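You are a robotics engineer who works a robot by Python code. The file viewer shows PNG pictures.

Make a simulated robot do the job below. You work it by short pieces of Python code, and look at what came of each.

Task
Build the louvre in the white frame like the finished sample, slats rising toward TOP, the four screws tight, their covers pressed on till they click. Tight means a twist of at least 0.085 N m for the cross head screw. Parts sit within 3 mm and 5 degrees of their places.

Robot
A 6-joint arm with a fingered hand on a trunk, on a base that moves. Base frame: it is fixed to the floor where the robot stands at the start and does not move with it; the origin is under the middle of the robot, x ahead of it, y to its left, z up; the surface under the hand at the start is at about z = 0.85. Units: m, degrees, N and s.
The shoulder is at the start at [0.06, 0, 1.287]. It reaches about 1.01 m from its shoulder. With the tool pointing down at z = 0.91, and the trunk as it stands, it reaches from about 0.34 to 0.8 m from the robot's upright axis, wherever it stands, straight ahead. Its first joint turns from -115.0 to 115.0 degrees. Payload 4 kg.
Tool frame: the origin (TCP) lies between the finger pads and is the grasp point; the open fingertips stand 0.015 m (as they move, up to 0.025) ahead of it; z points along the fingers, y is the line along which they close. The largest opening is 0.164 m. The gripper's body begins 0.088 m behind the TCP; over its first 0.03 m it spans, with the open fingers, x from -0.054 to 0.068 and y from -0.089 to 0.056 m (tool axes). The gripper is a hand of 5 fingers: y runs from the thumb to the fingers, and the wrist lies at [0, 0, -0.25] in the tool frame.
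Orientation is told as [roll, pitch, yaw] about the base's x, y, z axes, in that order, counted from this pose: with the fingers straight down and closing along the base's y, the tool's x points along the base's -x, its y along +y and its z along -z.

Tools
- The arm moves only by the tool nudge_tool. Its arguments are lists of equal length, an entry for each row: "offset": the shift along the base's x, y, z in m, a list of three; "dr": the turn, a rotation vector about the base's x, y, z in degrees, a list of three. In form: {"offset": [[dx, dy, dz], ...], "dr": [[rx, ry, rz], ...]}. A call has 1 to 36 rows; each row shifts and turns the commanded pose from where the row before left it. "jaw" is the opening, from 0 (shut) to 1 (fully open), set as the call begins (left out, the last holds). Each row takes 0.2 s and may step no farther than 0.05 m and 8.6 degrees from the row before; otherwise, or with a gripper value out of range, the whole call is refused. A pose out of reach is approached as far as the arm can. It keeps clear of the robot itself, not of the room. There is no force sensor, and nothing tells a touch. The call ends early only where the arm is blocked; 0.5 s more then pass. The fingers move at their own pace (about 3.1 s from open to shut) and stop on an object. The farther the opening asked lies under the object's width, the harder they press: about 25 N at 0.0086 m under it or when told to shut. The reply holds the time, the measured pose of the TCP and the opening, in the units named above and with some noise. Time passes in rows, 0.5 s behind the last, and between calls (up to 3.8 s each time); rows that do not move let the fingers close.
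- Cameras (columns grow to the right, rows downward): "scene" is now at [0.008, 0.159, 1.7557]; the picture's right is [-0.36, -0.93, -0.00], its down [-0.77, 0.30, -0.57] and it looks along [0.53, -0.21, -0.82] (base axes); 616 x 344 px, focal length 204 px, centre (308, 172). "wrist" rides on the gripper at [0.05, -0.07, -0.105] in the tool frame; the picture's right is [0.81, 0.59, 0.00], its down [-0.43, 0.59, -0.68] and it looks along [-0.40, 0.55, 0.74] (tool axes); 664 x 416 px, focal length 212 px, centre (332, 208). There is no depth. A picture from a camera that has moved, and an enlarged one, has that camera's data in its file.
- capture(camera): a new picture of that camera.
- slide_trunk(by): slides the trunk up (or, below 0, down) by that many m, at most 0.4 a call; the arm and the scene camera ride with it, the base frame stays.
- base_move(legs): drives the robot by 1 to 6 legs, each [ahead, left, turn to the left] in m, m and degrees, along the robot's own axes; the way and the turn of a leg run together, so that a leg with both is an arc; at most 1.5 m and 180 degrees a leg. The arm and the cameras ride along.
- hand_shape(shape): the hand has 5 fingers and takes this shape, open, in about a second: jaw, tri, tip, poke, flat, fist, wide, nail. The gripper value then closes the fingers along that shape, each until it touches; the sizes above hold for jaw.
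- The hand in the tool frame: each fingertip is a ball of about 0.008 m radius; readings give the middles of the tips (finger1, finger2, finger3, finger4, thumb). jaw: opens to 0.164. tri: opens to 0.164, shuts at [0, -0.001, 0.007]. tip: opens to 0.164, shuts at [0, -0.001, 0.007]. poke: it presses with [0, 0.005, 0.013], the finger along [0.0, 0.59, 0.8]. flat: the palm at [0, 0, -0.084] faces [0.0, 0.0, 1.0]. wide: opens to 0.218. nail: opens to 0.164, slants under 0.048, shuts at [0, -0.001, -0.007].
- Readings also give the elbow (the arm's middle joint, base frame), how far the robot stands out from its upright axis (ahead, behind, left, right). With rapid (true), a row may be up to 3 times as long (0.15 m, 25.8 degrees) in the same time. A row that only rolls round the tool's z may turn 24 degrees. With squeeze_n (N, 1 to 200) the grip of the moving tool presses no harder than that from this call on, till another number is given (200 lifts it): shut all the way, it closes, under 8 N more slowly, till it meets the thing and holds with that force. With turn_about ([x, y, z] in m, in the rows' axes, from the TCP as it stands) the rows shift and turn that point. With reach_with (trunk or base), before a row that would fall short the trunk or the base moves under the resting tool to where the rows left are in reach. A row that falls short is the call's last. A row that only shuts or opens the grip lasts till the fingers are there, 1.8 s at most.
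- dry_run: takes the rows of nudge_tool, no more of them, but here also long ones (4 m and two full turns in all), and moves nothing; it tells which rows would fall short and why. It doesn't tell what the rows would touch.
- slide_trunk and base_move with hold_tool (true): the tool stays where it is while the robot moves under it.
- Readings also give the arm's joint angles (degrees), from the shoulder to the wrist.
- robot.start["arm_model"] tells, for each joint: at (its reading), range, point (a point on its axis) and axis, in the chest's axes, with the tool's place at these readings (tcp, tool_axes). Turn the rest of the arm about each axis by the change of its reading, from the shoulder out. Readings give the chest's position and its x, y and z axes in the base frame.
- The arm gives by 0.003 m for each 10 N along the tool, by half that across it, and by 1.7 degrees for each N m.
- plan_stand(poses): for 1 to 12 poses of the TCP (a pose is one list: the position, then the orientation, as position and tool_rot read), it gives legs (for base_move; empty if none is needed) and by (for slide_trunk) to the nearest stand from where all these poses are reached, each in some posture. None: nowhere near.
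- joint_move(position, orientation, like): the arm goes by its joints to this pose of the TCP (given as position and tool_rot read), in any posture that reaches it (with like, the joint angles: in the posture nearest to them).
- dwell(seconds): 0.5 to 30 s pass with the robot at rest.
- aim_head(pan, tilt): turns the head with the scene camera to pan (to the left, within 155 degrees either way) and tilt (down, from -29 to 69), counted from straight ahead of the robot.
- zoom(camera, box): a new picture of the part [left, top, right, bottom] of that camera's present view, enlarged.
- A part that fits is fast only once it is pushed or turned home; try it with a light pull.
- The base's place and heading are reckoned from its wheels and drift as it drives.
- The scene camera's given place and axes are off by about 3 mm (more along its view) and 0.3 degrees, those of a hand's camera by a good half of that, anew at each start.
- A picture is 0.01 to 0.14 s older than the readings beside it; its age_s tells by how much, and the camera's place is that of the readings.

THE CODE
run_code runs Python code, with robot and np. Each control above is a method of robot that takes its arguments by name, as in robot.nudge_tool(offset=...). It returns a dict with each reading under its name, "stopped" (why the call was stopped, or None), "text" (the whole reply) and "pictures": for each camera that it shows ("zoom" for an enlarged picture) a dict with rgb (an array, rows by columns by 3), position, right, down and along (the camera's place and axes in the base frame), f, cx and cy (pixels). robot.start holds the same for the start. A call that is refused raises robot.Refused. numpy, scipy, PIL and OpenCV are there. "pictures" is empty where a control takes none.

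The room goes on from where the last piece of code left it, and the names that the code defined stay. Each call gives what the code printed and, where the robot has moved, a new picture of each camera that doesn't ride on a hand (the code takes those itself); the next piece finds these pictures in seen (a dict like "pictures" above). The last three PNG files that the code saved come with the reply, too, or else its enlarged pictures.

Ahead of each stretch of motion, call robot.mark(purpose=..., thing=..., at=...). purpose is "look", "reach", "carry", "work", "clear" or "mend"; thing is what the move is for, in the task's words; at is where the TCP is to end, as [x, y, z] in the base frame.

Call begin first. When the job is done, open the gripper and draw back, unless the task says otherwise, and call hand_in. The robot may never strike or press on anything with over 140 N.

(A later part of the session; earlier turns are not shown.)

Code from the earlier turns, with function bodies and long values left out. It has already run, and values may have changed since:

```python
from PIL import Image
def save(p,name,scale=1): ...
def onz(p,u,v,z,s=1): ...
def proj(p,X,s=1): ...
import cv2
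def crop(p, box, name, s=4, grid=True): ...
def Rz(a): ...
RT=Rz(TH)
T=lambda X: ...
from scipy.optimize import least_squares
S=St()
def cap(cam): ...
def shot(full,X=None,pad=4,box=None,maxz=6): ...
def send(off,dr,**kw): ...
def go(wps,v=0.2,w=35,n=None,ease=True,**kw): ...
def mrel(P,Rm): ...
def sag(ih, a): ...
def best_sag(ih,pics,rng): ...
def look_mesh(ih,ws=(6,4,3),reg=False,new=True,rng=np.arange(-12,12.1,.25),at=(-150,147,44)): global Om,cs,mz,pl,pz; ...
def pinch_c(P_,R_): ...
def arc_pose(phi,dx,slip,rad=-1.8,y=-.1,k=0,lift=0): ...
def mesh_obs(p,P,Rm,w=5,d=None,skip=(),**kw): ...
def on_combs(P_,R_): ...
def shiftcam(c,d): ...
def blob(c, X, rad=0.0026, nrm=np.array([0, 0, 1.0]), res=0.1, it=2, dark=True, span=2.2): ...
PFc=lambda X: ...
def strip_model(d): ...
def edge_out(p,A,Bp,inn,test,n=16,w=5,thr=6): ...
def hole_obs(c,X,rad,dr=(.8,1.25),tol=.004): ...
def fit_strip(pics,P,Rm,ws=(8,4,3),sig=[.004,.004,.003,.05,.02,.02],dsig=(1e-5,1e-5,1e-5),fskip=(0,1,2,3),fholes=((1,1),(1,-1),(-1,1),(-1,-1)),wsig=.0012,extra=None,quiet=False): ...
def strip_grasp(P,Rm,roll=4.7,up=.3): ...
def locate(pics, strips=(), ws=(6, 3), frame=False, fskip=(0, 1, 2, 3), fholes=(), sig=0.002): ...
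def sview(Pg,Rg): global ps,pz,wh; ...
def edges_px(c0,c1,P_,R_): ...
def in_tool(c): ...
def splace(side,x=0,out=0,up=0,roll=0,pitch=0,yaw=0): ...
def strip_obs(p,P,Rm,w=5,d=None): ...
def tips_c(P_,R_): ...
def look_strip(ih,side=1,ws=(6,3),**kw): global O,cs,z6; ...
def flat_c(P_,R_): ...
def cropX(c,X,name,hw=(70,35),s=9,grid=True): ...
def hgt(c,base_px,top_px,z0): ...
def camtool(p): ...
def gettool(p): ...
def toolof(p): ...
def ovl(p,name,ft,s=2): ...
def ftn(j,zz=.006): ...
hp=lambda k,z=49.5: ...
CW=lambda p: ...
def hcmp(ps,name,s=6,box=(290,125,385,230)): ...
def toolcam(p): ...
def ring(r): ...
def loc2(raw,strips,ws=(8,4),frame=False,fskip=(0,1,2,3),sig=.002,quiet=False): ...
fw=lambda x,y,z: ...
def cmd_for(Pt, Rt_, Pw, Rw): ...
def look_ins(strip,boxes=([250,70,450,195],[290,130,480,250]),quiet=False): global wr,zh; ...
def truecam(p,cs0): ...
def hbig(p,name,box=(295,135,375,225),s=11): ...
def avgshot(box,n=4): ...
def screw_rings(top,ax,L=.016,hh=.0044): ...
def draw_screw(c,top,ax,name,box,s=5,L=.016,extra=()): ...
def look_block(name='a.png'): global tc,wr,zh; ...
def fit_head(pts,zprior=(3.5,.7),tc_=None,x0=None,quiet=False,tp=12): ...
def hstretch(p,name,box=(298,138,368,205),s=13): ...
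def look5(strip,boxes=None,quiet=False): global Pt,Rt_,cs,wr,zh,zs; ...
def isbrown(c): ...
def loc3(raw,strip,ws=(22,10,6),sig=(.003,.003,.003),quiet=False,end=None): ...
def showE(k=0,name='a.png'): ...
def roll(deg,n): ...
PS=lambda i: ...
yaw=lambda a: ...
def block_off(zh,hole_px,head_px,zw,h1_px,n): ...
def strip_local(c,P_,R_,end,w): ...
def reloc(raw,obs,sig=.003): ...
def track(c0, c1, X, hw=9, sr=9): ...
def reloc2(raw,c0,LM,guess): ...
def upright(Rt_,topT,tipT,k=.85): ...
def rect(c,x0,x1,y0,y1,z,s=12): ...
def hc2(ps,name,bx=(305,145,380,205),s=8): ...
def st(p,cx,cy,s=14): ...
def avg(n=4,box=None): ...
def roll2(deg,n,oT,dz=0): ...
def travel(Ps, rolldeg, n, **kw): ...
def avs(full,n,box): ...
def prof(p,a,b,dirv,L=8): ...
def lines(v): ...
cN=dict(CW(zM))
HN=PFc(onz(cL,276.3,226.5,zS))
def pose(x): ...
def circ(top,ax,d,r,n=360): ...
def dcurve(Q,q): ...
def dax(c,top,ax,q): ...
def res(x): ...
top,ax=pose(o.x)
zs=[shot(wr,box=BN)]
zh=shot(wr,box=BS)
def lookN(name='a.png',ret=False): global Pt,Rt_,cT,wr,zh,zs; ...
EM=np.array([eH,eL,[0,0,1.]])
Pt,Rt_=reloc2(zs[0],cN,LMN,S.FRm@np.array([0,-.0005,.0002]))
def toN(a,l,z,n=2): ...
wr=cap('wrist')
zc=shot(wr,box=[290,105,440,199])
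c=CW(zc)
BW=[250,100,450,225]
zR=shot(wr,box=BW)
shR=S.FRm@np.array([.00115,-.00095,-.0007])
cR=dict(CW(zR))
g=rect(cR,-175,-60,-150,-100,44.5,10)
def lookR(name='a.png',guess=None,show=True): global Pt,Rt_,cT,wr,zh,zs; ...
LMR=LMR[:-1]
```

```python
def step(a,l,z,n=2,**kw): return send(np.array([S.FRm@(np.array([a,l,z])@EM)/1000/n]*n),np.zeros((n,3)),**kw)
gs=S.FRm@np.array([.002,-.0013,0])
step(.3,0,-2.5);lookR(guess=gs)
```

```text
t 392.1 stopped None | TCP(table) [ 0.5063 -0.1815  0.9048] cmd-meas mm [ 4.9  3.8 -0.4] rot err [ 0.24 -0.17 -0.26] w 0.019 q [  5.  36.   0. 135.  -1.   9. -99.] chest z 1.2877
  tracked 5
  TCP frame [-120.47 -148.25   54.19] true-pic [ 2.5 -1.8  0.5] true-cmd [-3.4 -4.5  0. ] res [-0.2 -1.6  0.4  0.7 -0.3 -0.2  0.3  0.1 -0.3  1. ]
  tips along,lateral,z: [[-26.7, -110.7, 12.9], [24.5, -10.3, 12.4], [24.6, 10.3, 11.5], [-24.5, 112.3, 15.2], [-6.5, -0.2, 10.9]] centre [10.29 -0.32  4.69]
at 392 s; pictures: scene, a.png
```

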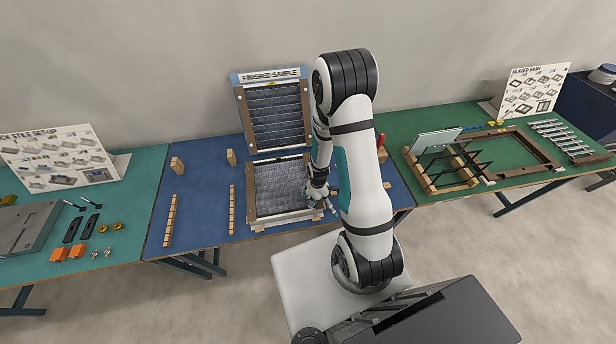

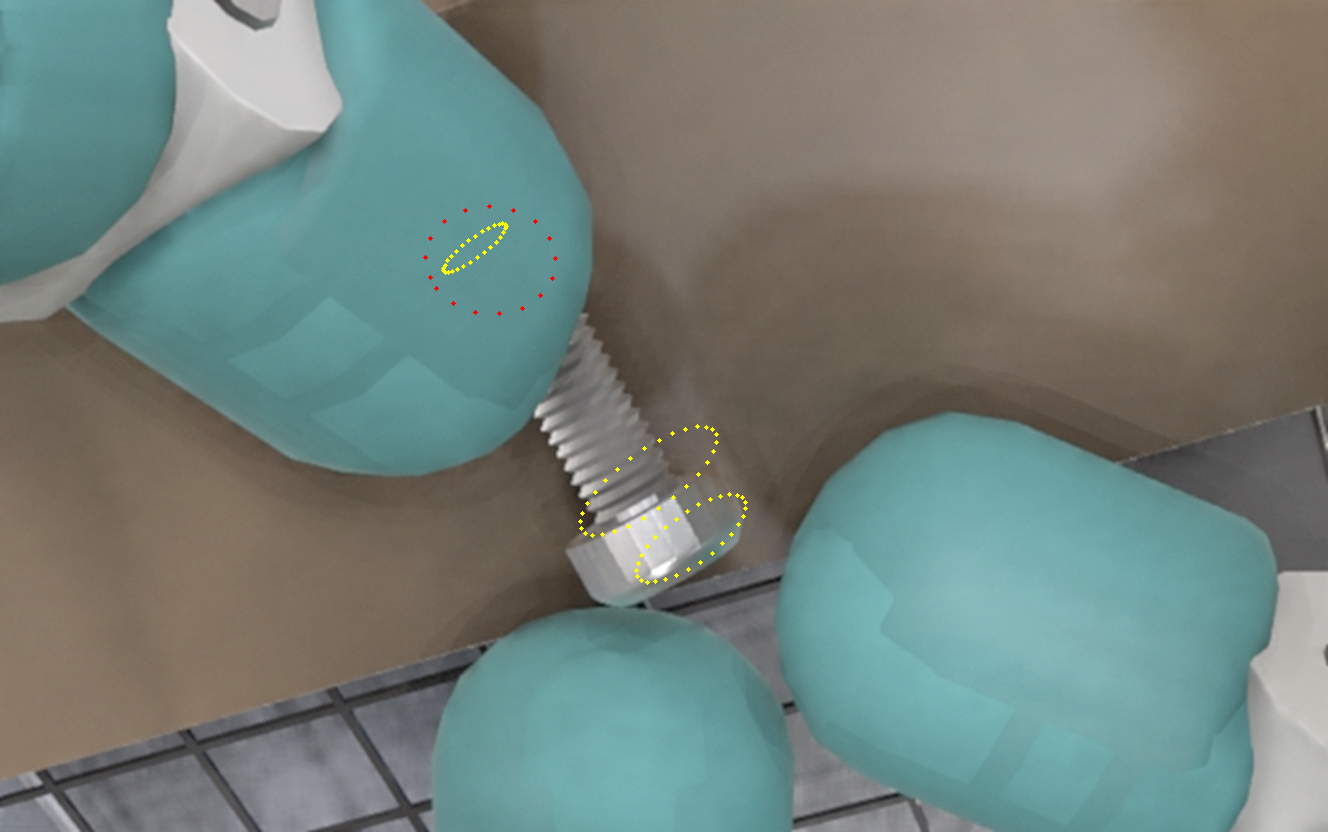

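```python
def model(th,azd=104.4,L=4.7,rc=1.9):
    th=np.radians(th);a=np.radians(azd);h=np.array([np.cos(a),np.sin(a),0]);u=h*np.cos(th)+[0,0,np.sin(th)];n=-h*np.sin(th)+[0,0,np.cos(th)]
    t=HN+h*3.15+n*rc+u*(20.2-L);return fw(*t),S.FRm@u
def ovl(t_,a_,name='b.png'):
    im=cv2.resize(np.clip((zh['rgb']/255.)**.7*300,0,255).astype(np.uint8),None,fx=2,fy=2,interpolation=cv2.INTER_CUBIC)
    for d,r in((0,.00283),(.00105,.00445),(.0042,.00445),(.012,.0025),(.0202,.002)):
        for q in proj(cT,circ(t_,a_,d,r,30))*2: cv2.circle(im,(int(q[0]),int(q[1])),2,(255,255,0),-1)
    for q in proj(cT,fw(*HN)+ring(.0034)[::12])*2: cv2.circle(im,(int(q[0]),int(q[1])),2,(255,0,0),-1)
    Image.fromarray(im).save(name)
ovl(*model(27),'b.png')
step(0,0,-1.2,n=1);lookR(guess=gs,show=False)
```

```text
t 392.8 stopped None | TCP(table) [ 0.5072 -0.1808  0.902 ] cmd-meas mm [4.  3.  1.2] rot err [ 0.14 -0.19 -0.26] w 0.019 q [  5.  37.   0. 135.  -1.   8. -99.] chest z 1.2877
  tracked 5
  TCP frame [-119.68 -148.99   53.62] true-pic [ 0.5 -3.4  2.2] true-cmd [-2.6 -5.2  0.7] res [  0.3  -5.    0.1  -2.2 -10.3  18.3   3.8  -5.    6.3  -4.9]
  tips along,lateral,z: [[-27.6, -110.2, 12.4], [23.6, -9.7, 11.9], [23.6, 10.9, 10.9], [-25.5, 112.8, 14.6], [-7.4, 0.3, 10.4]] centre [9.38 0.26 4.12]
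at 393 s; pictures: scene, b.png, a.png
```

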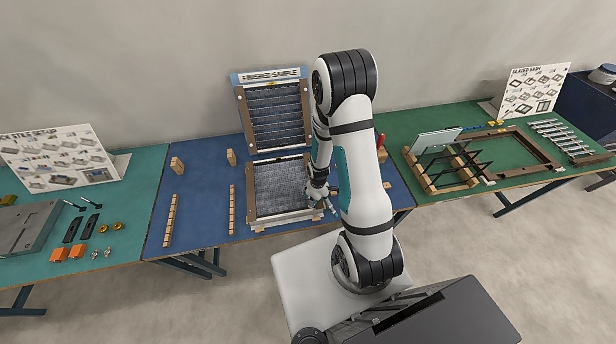

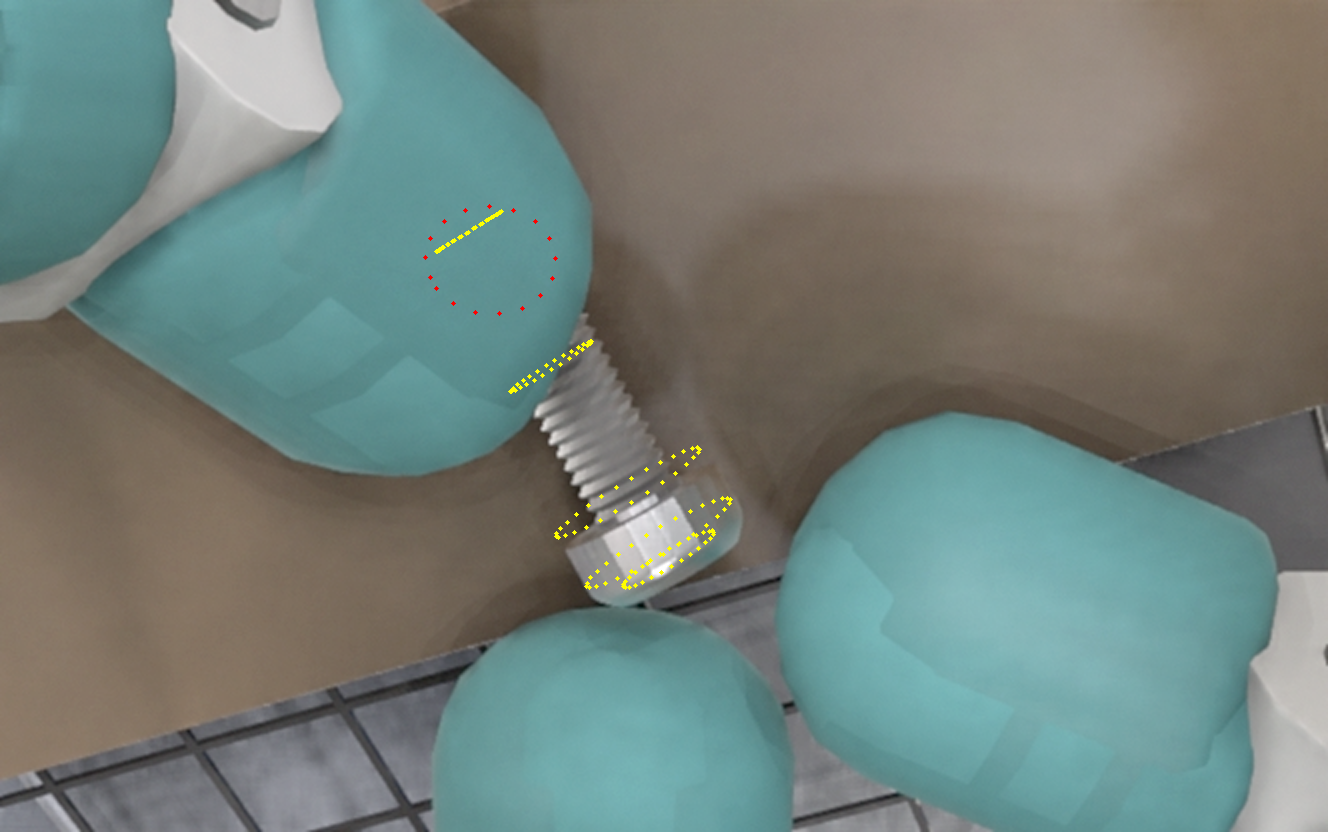

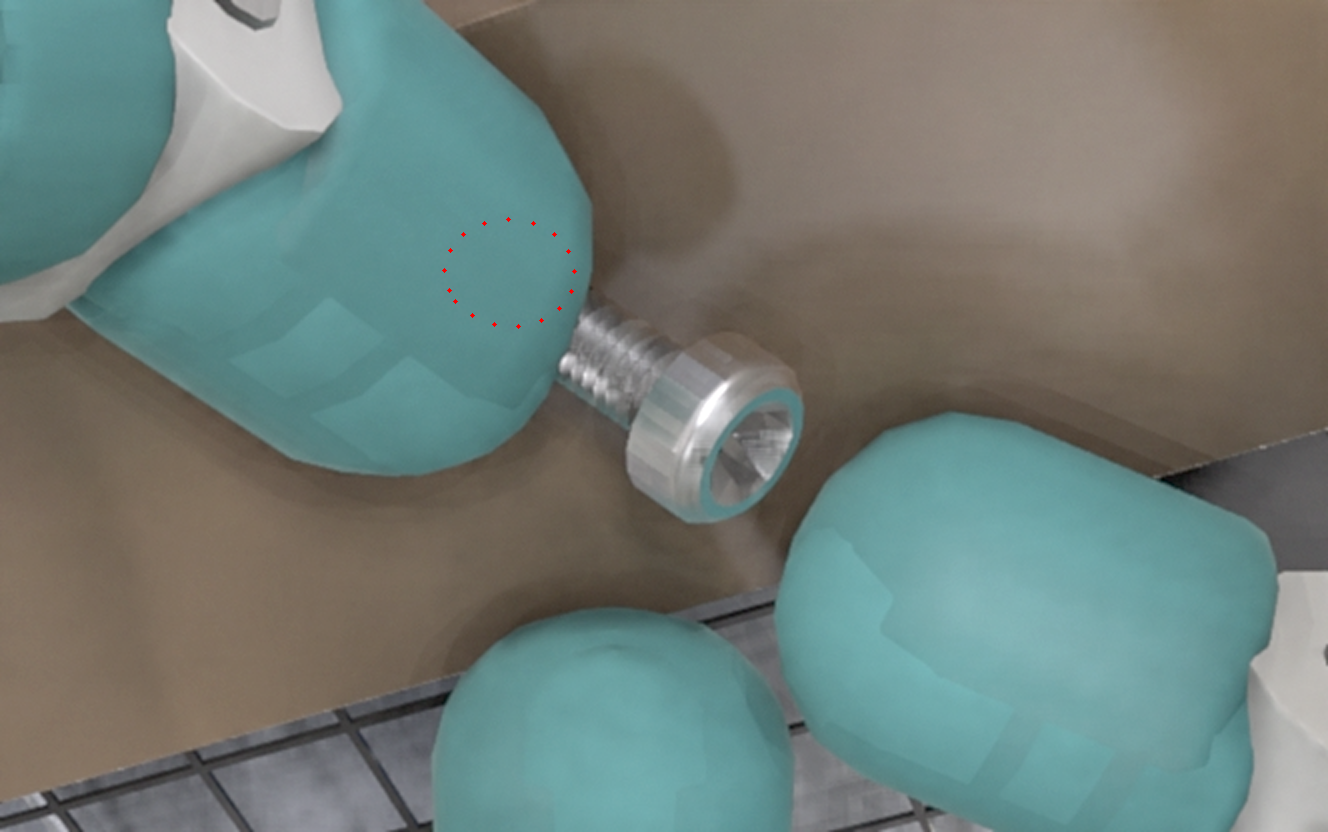

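```python
def reloc3(raw,c0,LM,guess):
    c=CW(raw);c=dict(c);c['position']=c['position']+guess
    obs=[(t[0],X) for X in LM for t in [track(c0,c,X,sr=12)] if t is not None and t[1]>.6]
    c=CW(raw);P_,R_=toolof(raw)
    f=lambda x:np.r_[np.concatenate([(proj(c,X-x*.001)-q)/.5 for q,X in obs]),(x-guess*1000)/3]
    o=least_squares(f,guess*1000,loss='cauchy',f_scale=1.5);Pt=P_+o.x*.001
    print('  n',len(obs),'TCP',PFc(Pt),'true-pic',T(o.x).round(1),'true-cmd',(T(Pt-S.cP)*1000).round(1),'res',o.fun[:-3].round(1));return Pt,R_
_r2=reloc2;reloc2=reloc3
Pt,Rt_=reloc3(zs[0],cR,LMR,S.FRm@np.array([.001,-.002,.001]))
cT=dict(CW(zh));cT['position']=cT['position']+(Pt-toolof(zh)[0]);print('centre',((PFc(Pt)-HN)@EM.T).round(2))
def fitS(inner,outer,low,shank,x0):
    inner,outer,low,shank=[np.array(v,float).reshape(-1,2)/2 for v in(inner,outer,low,shank)]
    def res(x):
        t_,a_=pose(x);Q=[proj(cT,circ(t_,a_,d,r)) for d,r in((0,.00283),(0,.00358),(.0042,.00445))]
        tf,af=PFc(t_),S.FRm.T@a_;X=tf-af*(tf[2]-49.5)/af[2];e=np.linalg.norm((X-HN)[:2])
        return np.r_[[dcurve(Q[0],q)/.7 for q in inner],[dcurve(Q[1],q)/.7 for q in outer],[dcurve(Q[2],q)/.7 for q in low],[(dax(cT,t_,a_,q)-.00245)/.00012 for q in shank],(X-HN)[:2]/.8]
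    o=least_squares(res,x0,diff_step=1e-3);t_,a_=pose(o.x);tf,af=PFc(t_),S.FRm.T@a_
    print('top',((tf-HN)@EM.T).round(2),'az,el',o.x[3:].round(1),'tip',((tf-af*20.2-HN)@EM.T).round(2),'at strip',((tf-af*(tf[2]-49.5)/af[2]-HN)@EM.T).round(2),'rms',np.sqrt(np.mean(o.fun**2)).round(2));ovl(t_,a_);return t_,a_
t1,a1=fitS([(775,403),(793,418),(785,460),(750,495),(722,506),(711,485),(720,450),(748,416)],[(785,388),(804,412),(795,460),(760,502),(720,520),(700,495),(712,445),(745,402)],[(735,333),(700,340),(660,372),(632,420),(627,465)],[(600,297),(670,343),(560,385),(625,425)],[-125,-149,63,125,50])
```

```text
n 5 TCP [-119.9  -148.53   52.51] true-pic [ 0.3 -2.9  1.1] true-cmd [-2.8 -4.8 -0.4] res [  0.3   1.   -0.4  -0.5 -13.4  22.7  -0.3  -0.3   1.2   0. ]
centre [9.88 0.16 3.01]
top [18.53 -3.18 -2.32] az,el [113.5  -8.8] tip [-1.18 -0.03  0.78] at strip [ 3.8  -0.83  0.  ] rms 5.36
at 393 s; pictures: b.png
```

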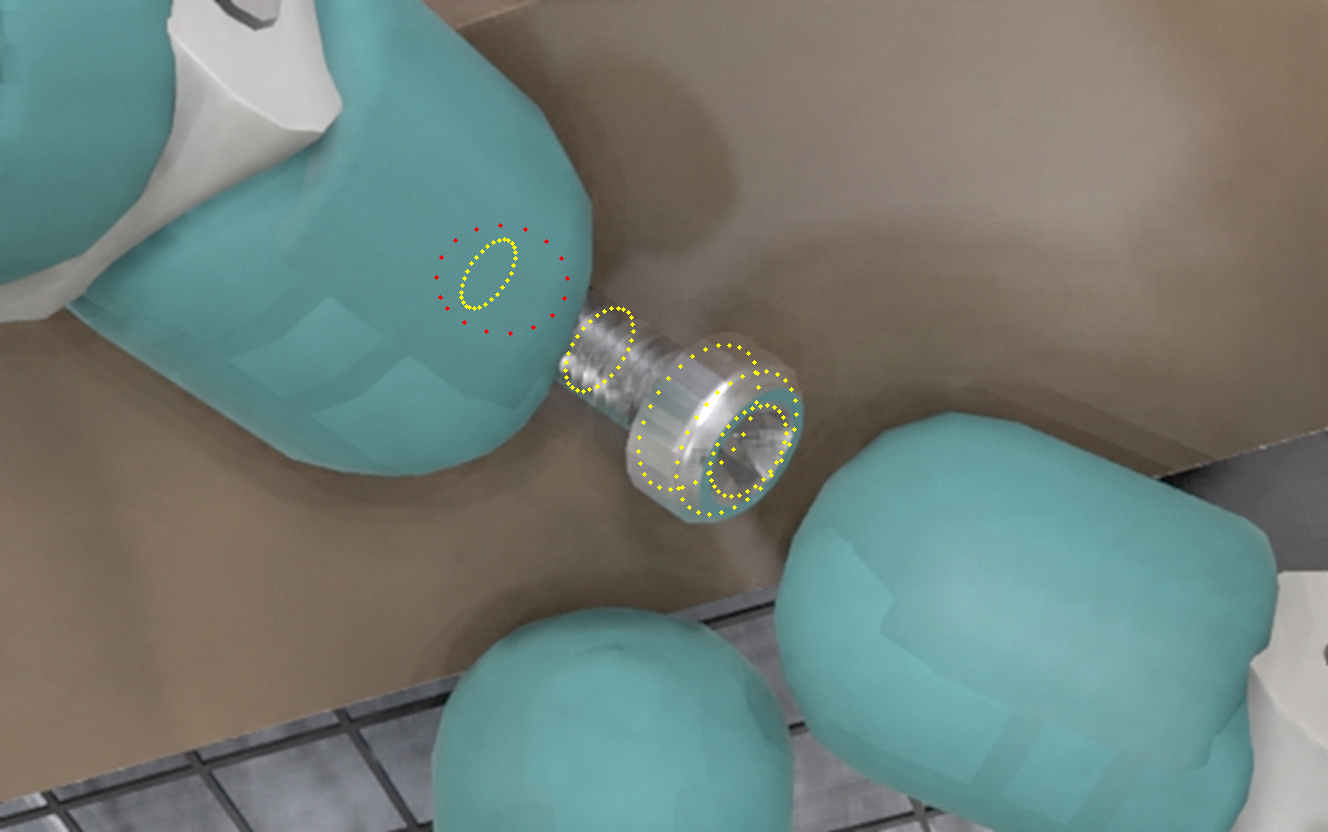

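```python
pts1=([(775,403),(793,418),(785,460),(750,495),(722,506),(711,485),(720,450),(748,416)],[(785,388),(804,412),(795,460),(760,502),(720,520),(700,495),(712,445),(745,402)],[(735,333),(700,340),(660,372),(632,420),(627,465)],[(600,297),(670,343),(560,385),(625,425)])
X=PFc(onz(cT,752/2,455/2,fw(0,0,62)[2]));d=X-HN;print(d@EM.T)
t1,a1=fitS(*pts1,[*X,np.degrees(np.arctan2(d[1],d[0])),np.degrees(np.arctan2(d[2],np.hypot(d[0],d[1])))])
F=np.array([PFc(Pt+Rt_@f) for f in np.array(S.r['fingertips'])])-HN;print((F@EM.T).round(1))
```

```text
[ 8.4438 -9.323  12.5   ]
top [ 7.86 -9.7  13.32] az,el [157.8  47.1] tip [-0.34  1.33 -1.48] at strip [0.48 0.22 0.  ] rms 0.82
[[ -27.1 -110.3   11.3]
 [  24.1   -9.8   10.8]
 [  24.1   10.8    9.8]
 [ -25.   112.7   13.5]
 [  -6.9    0.2    9.2]]
at 393 s; pictures: b.png
```

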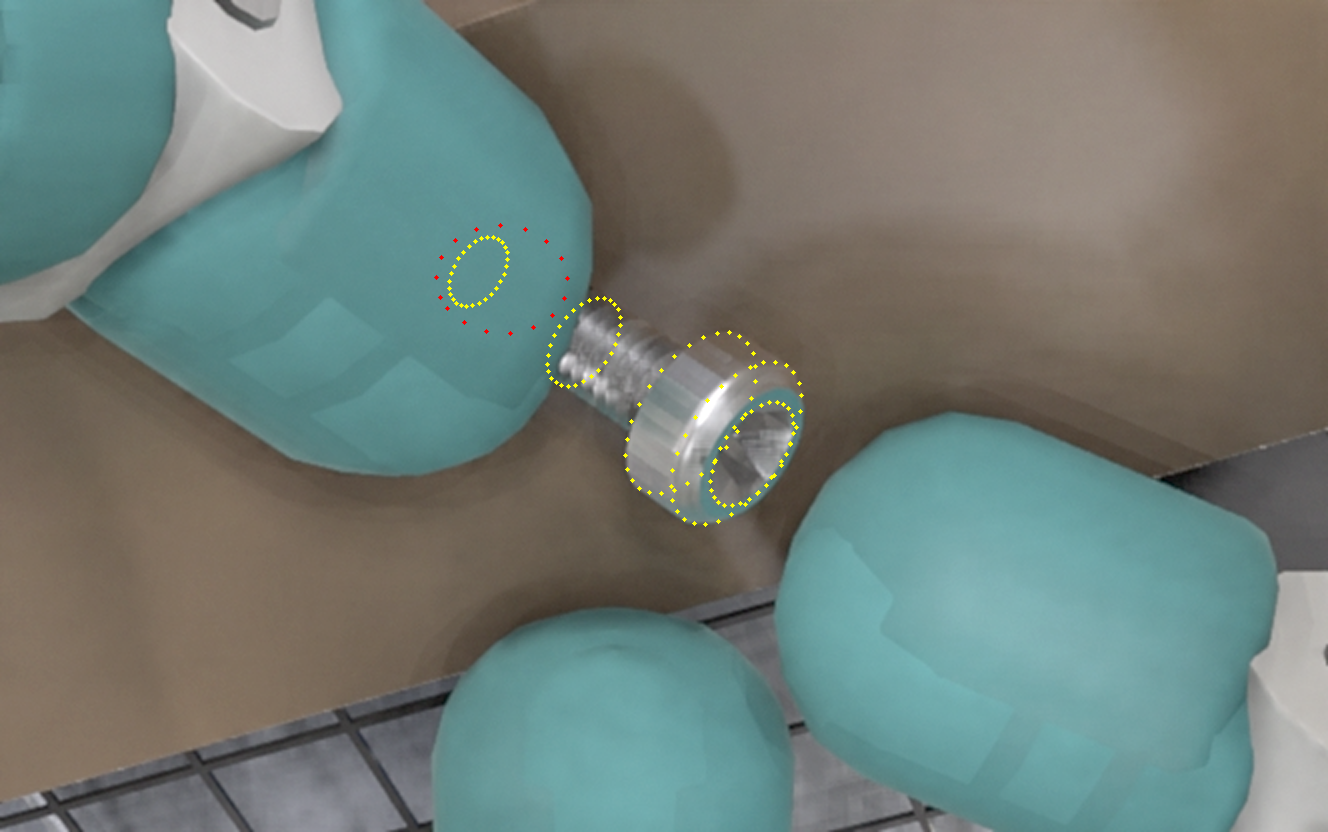

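```python
step(0,0,2.4,n=3);lookR('a1.png',guess=S.FRm@np.array([.001,-.002,.001]),show=False)
```

```text
t 393.7 stopped None | TCP(table) [ 0.5081 -0.1806  0.9052] cmd-meas mm [3.1 2.9 0.4] rot err [ 0.24 -0.17 -0.26] w 0.019 q [  5.  36.   0. 135.  -1.   9. -99.] chest z 1.2877
  n 6 TCP [-119.77 -148.8    55.6 ] true-pic [ 1.1 -1.7  0.7] true-cmd [-2.7 -5.   0.3] res [ -0.2  -2.5  -0.7  -0.8 -14.9   4.7   0.5  -0.    2.    0.6  -0.    1.4]
  tips along,lateral,z: [[-27.3, -110.2, 14.7], [23.9, -9.7, 13.9], [23.8, 10.9, 12.9], [-25.4, 112.8, 16.2], [-7.2, 0.3, 12.3]] centre [9.59 0.22 6.1 ]
at 394 s; pictures: scene, a1.png
```

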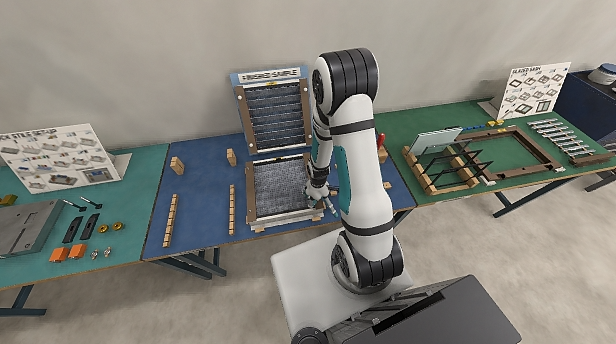

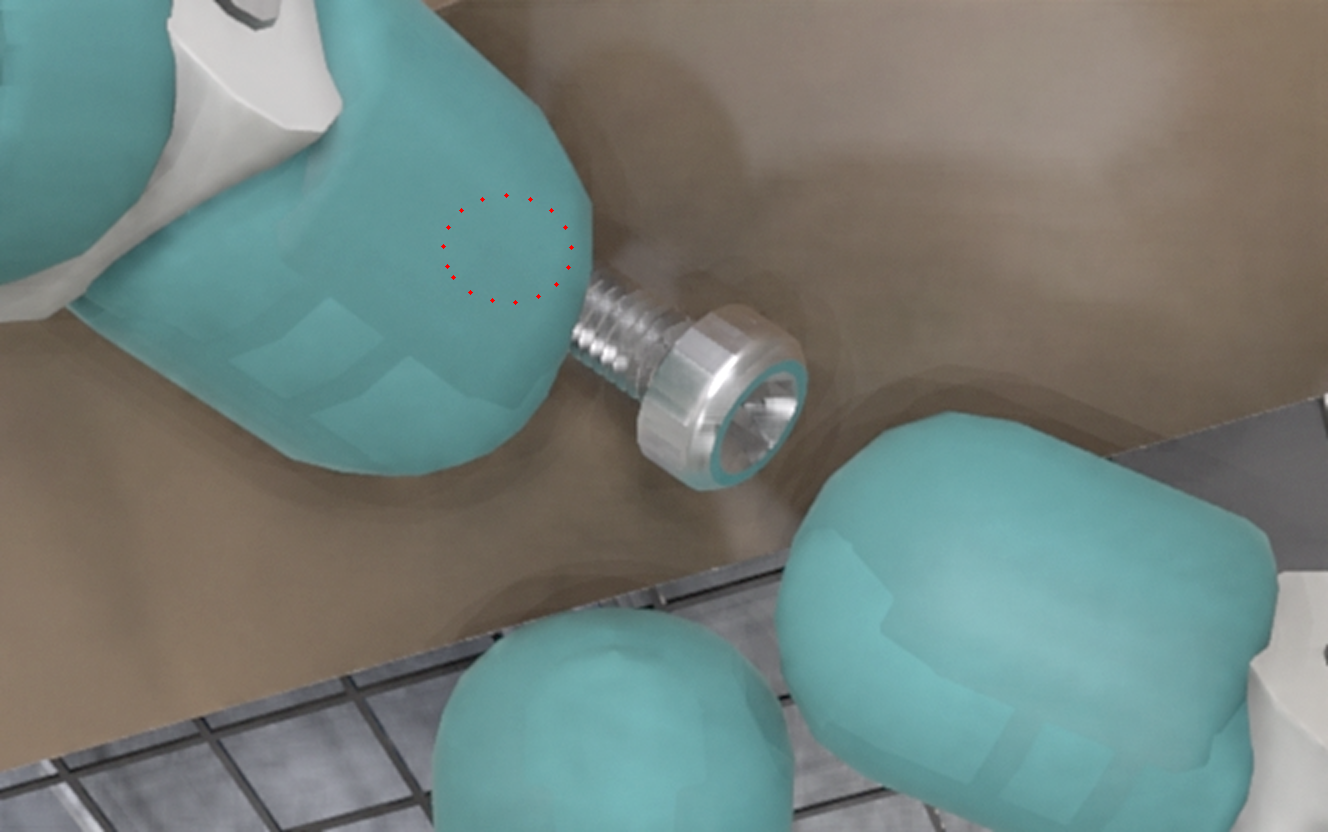

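```python
def fitA(pts,cpx,z0=62):
    X=PFc(onz(cT,cpx[0]/2,cpx[1]/2,fw(0,0,z0)[2]));d=X-HN
    return fitS(*pts,[*X,np.degrees(np.arctan2(d[1],d[0])),np.degrees(np.arctan2(d[2],np.hypot(d[0],d[1])))])
t1,a1=fitA(([(783,373),(798,388),(790,425),(760,460),(732,473),(721,455),(730,418),(756,386)],[(790,360),(807,380),(800,425),(765,468),(728,486),(711,465),(722,412),(752,374)],[(740,305),(705,313),(668,348),(643,395),(638,440)],[(612,277),(690,321),(573,356),(637,399)]),(760,423))
```

```text
top [ 8.83 -9.41 12.55] az,el [155.5  45.3] tip [-0.09  1.65 -1.81] at strip [1.04 0.25 0.  ] rms 0.89
at 394 s; pictures: b.png
```

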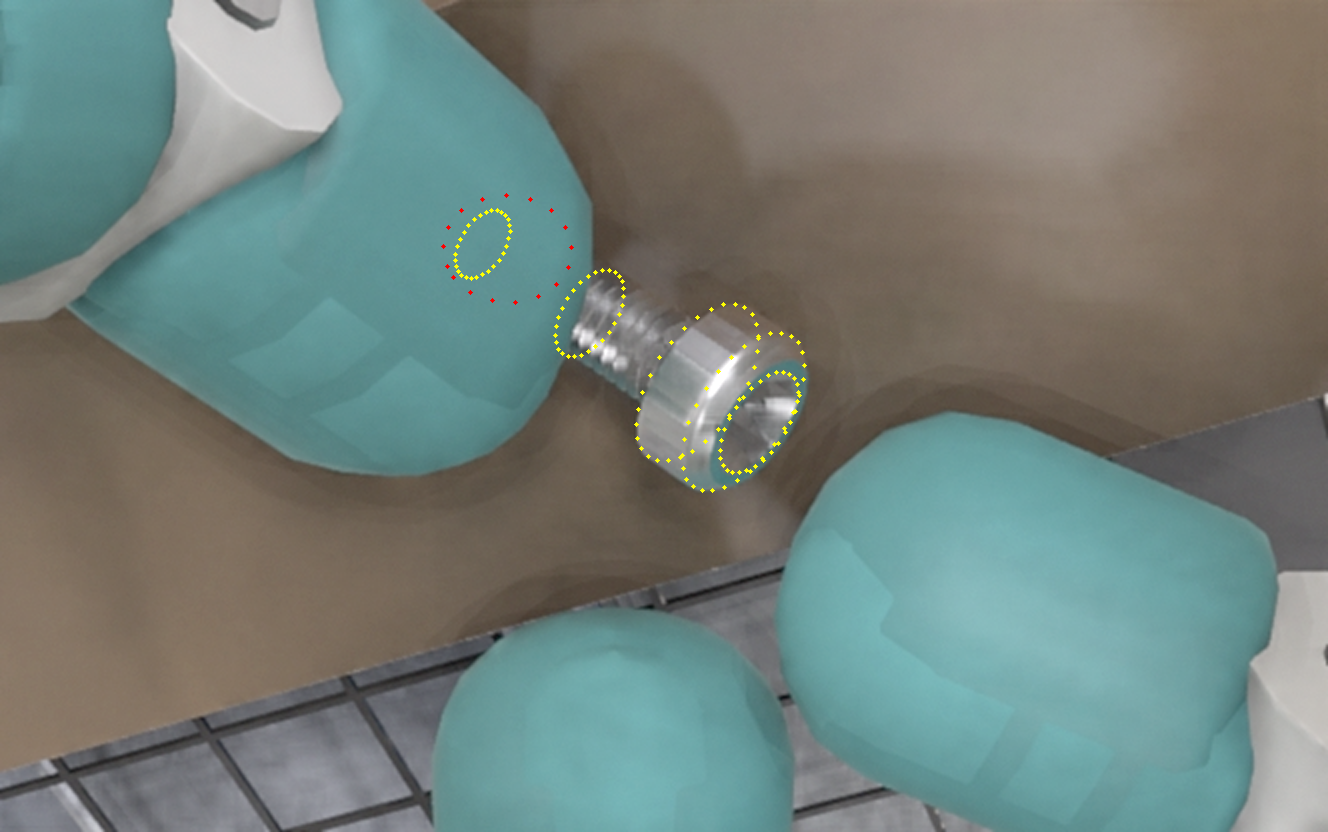

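```python
Hb=fw(*HN);P0=S.cP.copy();R0_=S.cR.copy();dC=P0-Pt
wps=[]
for a in (17,35,52):
    Rr=Rz(np.radians(a));wps.append((T(Hb+Rr@(Pt-Hb)+dC),RT.T@Rr@R0_))
go(wps,n=8)
az=np.radians(156.2);eH=np.array([np.cos(az),np.sin(az),0]);eL=np.array([eH[1],-eH[0],0]);EM=np.array([eH,eL,[0,0,1.]])
wr=cap('wrist');zs=[shot(wr,box=BW)];zh=shot(wr,box=[282,158,393,227]);save(zs[0],'z.png')
c=CW(zs[0]);print(PFc(toolof(zs[0])[0]),PFc(S.cP))
g=rect(c,-175,-75,-180,-100,49.5,10);Image.fromarray(np.clip((g/255)**.7*300,0,255).astype(np.uint8)).save('c.png')
```

```text
t 395.8 stopped None | TCP(table) [ 0.4995 -0.1862  0.9052] cmd-meas mm [5.2 3.2 0.4] rot err [ 0.29 -0.14 -0.16] w 0.019 q [   6.   36.    0.  136.   -0.    8. -152.] chest z 1.2877
[-128.82 -151.48   54.28] [-123.64 -149.05   55.35]
at 396 s; pictures: scene, z.png, c.png
```

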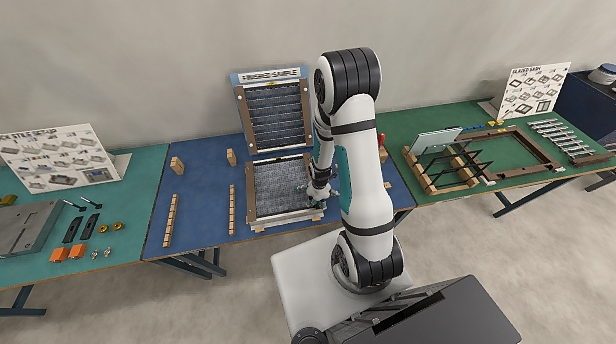

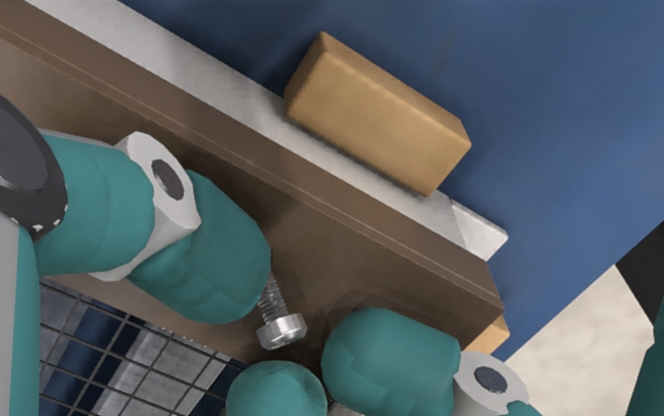

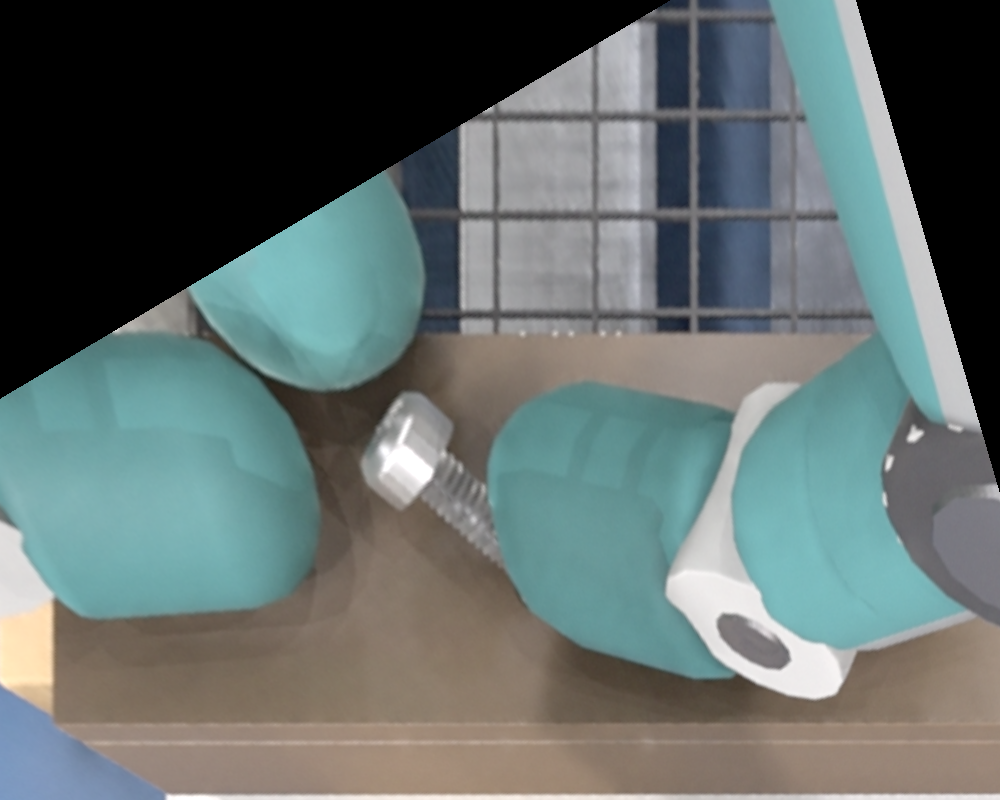

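```python
shR=S.FRm@np.array([.0028,-.00075,.0011]);cR=dict(CW(zs[0]));cR['position']=cR['position']+shR
zm=fw(-120,-120,44.5)[2]
LMR=[onz(cR,*proj(c,fw(x,y,49.5)),zm) for x in (-125.3,-115.4,-105.6,-95.7) for y in (-131.3,-121.4)]+[onz(cR,*proj(c,fw(-105.6,-111.5,49.5)),zm),fw(-167.8,-172.6,49.5)]
print([PFc(X) for X in LMR[:4]])
lookR(guess=shR,show=False)
```

```text
[array([-124.78, -126.91,   44.5 ]), array([-124.78, -116.46,   44.5 ]), array([-114.33, -126.91,   44.5 ]), array([-114.33, -116.46,   44.5 ])]
  n 10 TCP [-126.02 -152.24   55.38] true-pic [ 2.8 -0.8  1.1] true-cmd [-2.4 -3.2  0. ] res [-0. -0. -0. -0.  0. -0.  0.  0. -0.  0. -0. -0.  0.  0. -0. -0. -0. -0.  0. -0.]
  tips along,lateral,z: [[-27.6, -108.2, 14.3], [24.2, -8.0, 13.7], [25.4, 12.6, 12.3], [-24.2, 114.8, 15.8], [-6.7, 2.2, 12.0]] centre [10.08  2.    5.88]
at 396 s; pictures: a.png
```

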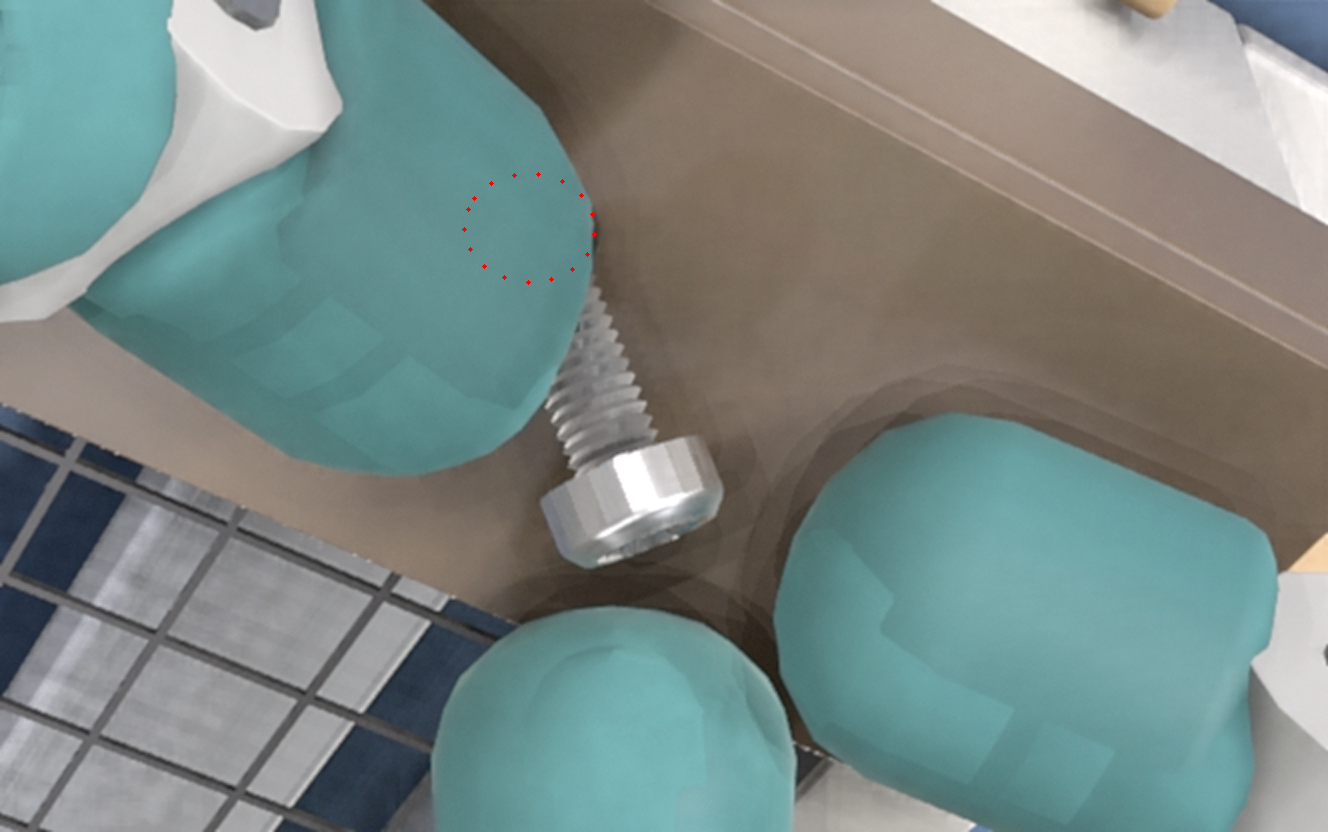

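```python
ovl(t1,a1,'b.png')
now=(PFc(Pt)-HN)@EM.T;d=np.array([7.6,0,4.4])-now;print(d)
step(*d,n=2,jaw=.095,squeeze_n=1.5);lookR(guess=shR,show=False)
```

```text
[-2.4849 -2.0004 -1.48  ]
t 396.7 stopped None | TCP(table) [ 0.5019 -0.188   0.9046] cmd-meas mm [ 4.2  2.2 -0.5] rot err [ 0.29 -0.14 -0.06] w 0.0149 q [   7.   36.    0.  136.   -0.    8. -153.] chest z 1.2877
  n 9 TCP [-123.94 -155.26   52.91] true-pic [ 2.6 -0.2 -0.5] true-cmd [-1.8 -3.4 -1. ] res [ 0.3 -0.2  0.1  0.1  0.5  0.4 -0.4  0.1 -0.1 -0.8 -0.6 -0.1  0.8  0.4 -0.4  0.2 -0.2 -0.2]
  tips along,lateral,z: [[-30.3, -110.2, 11.8], [19.1, -9.2, 11.0], [19.7, 9.1, 10.0], [-27.7, 111.0, 11.2], [-8.0, 0.2, 10.1]] centre [6.96 0.08 3.41]
at 397 s; pictures: scene, b.png, a.png
```

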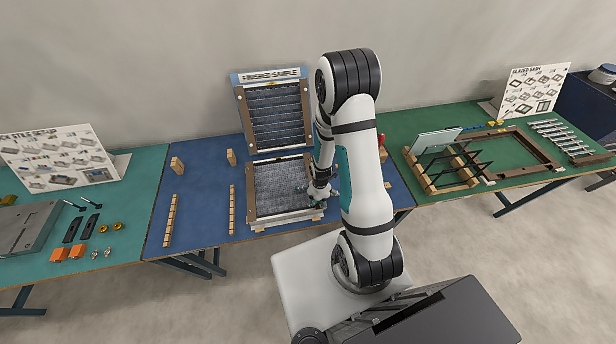

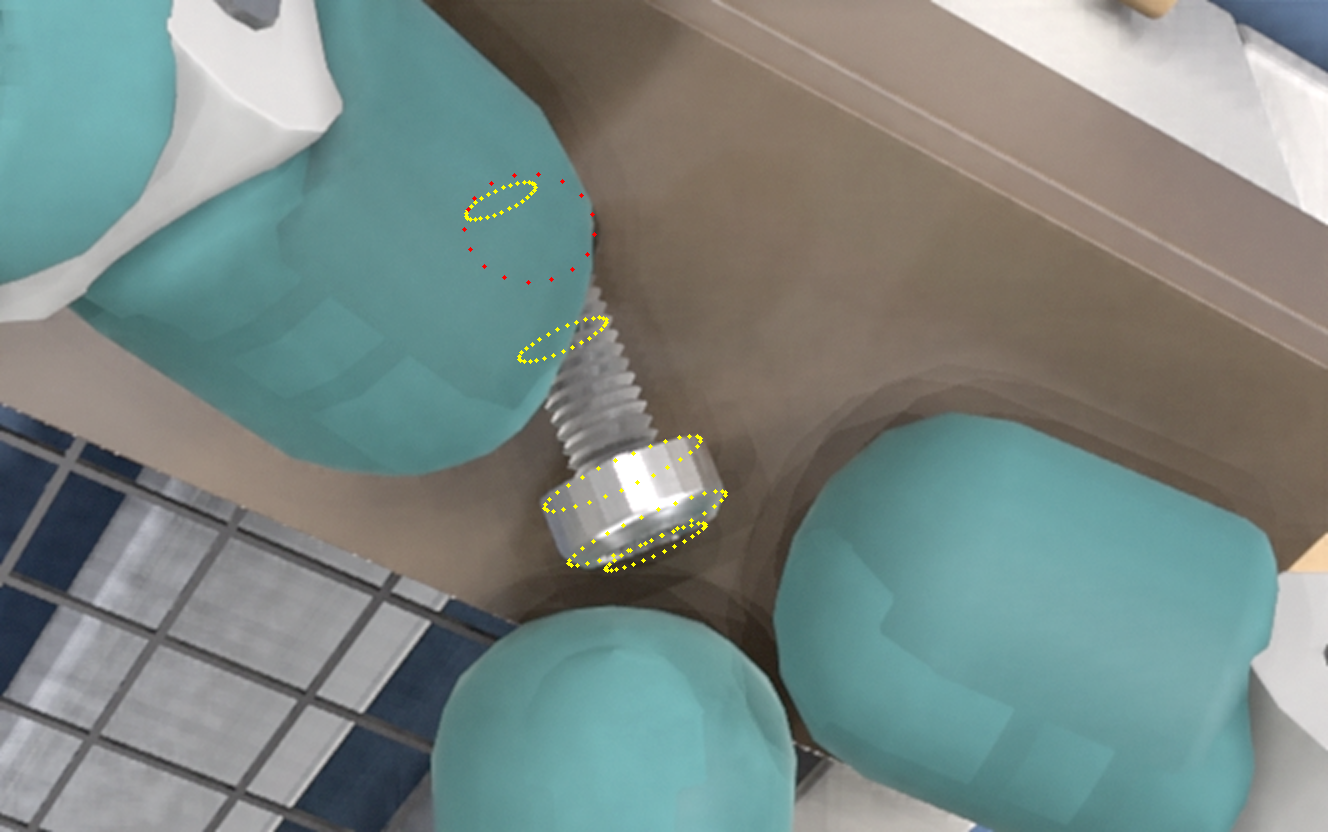

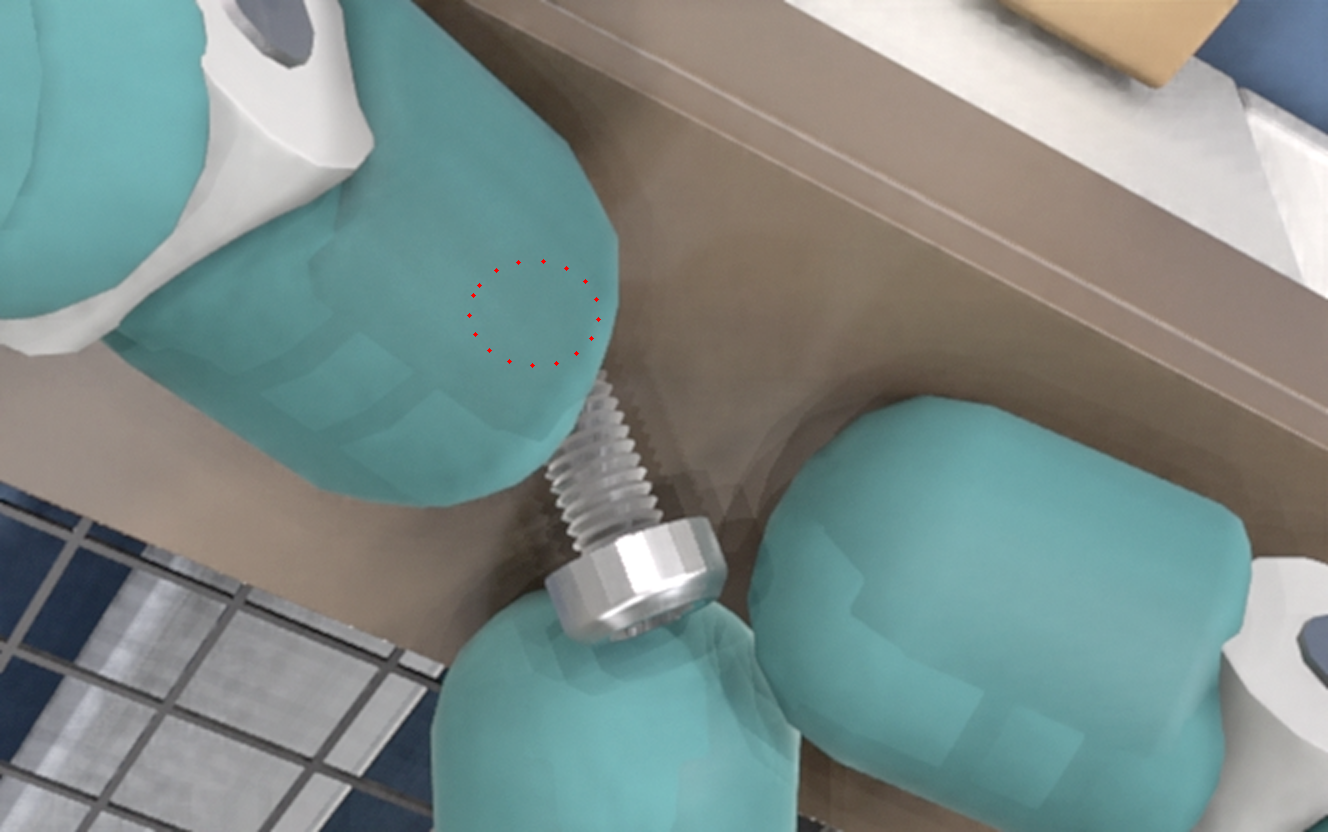

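```python
step(-4,0,1.6,n=2);lookR(guess=shR,show=False)
```

```text
t 397.6 stopped None | TCP(table) [ 0.5049 -0.189   0.9052] cmd-meas mm [4.8 1.5 0.5] rot err [ 0.29 -0.14 -0.06] w 0.0148 q [   7.   36.    0.  135.   -0.    9. -153.] chest z 1.2877
  n 9 TCP [-119.76 -156.44   54.83] true-pic [ 3.7 -0.9  0.5] true-cmd [-1.3 -2.9 -0.6] res [29.4 11.9  0.3  0.3  0.3 -0.2  0.3  0.3  0.  -0.9 -0.6  0.1 13.6  5.7 -0.3  0.2 -0.3 -0.4]
  tips along,lateral,z: [[-33.9, -111.1, 15.1], [14.8, -8.6, 13.0], [15.4, 9.7, 12.0], [-32.3, 111.3, 13.6], [-12.3, 0.8, 12.0]] centre [2.66 0.68 5.33]
at 398 s; pictures: scene, a.png
```

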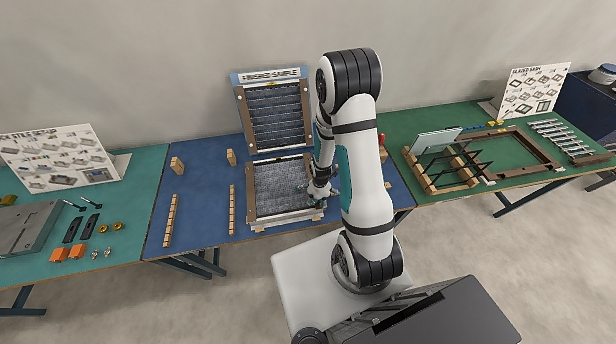

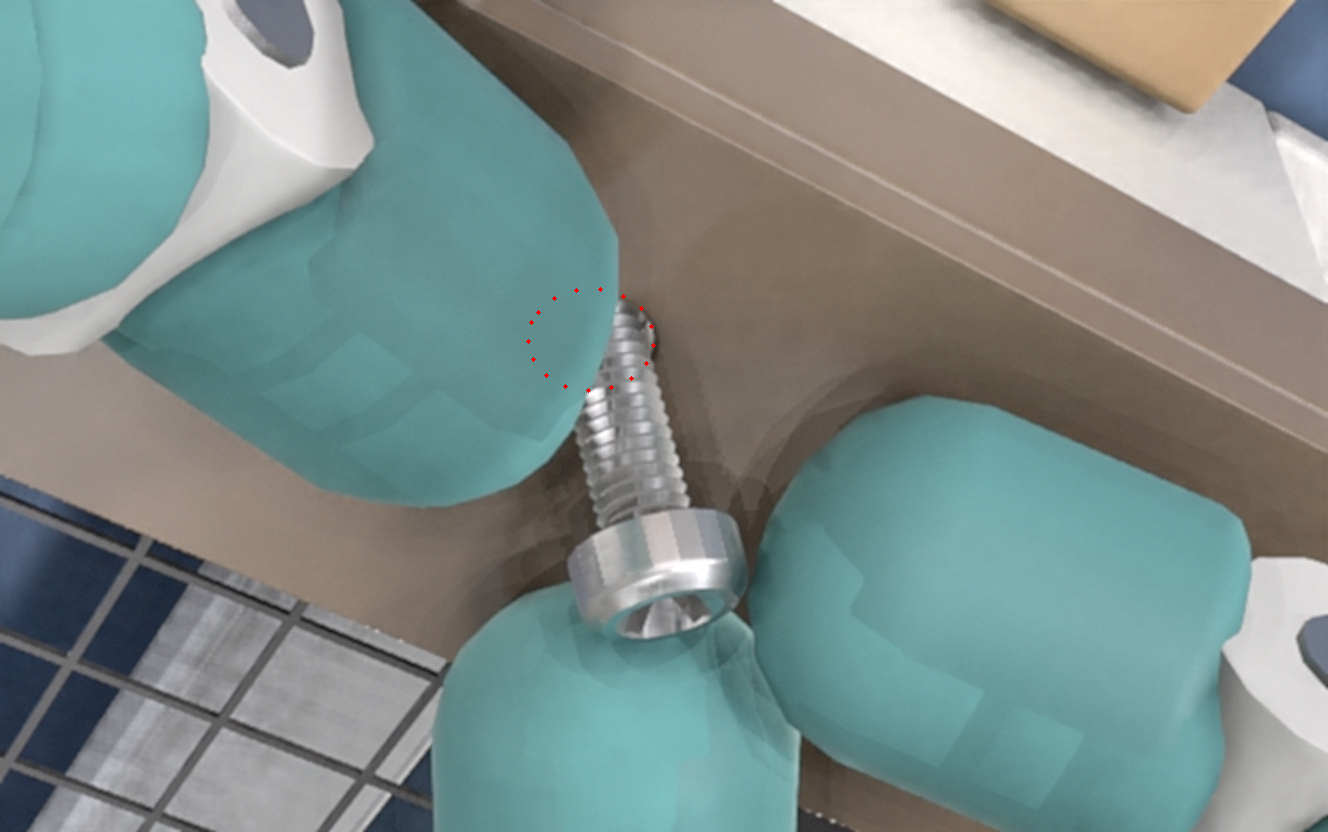

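```python
step(-3.6,-.4,.3,n=2);lookR(guess=shR,show=False)
```

```text
t 398.5 stopped None | TCP(table) [ 0.5086 -0.1914  0.9053] cmd-meas mm [4.2 2.  0.7] rot err [ 0.29 -0.14 -0.06] w 0.0148 q [   7.   36.    0.  134.   -0.    9. -154.] chest z 1.2877
  n 8 TCP [-117.   -158.57   54.53] true-pic [ 3.  -0.4 -0.1] true-cmd [-1.6 -3.2 -1.2] res [  0.8  -0.3  -0.5   0.3   0.2  -1.5  -0.4   0.   24.7  10.2  16.4   6.8 -11.1  16.   -0.1   0.1]
  tips along,lateral,z: [[-37.4, -111.9, 14.8], [11.4, -9.4, 12.7], [12.0, 8.9, 11.6], [-35.6, 110.5, 13.4], [-15.6, -0.0, 11.7]] centre [-0.72 -0.15  5.03]
at 399 s; pictures: scene, a.png
```

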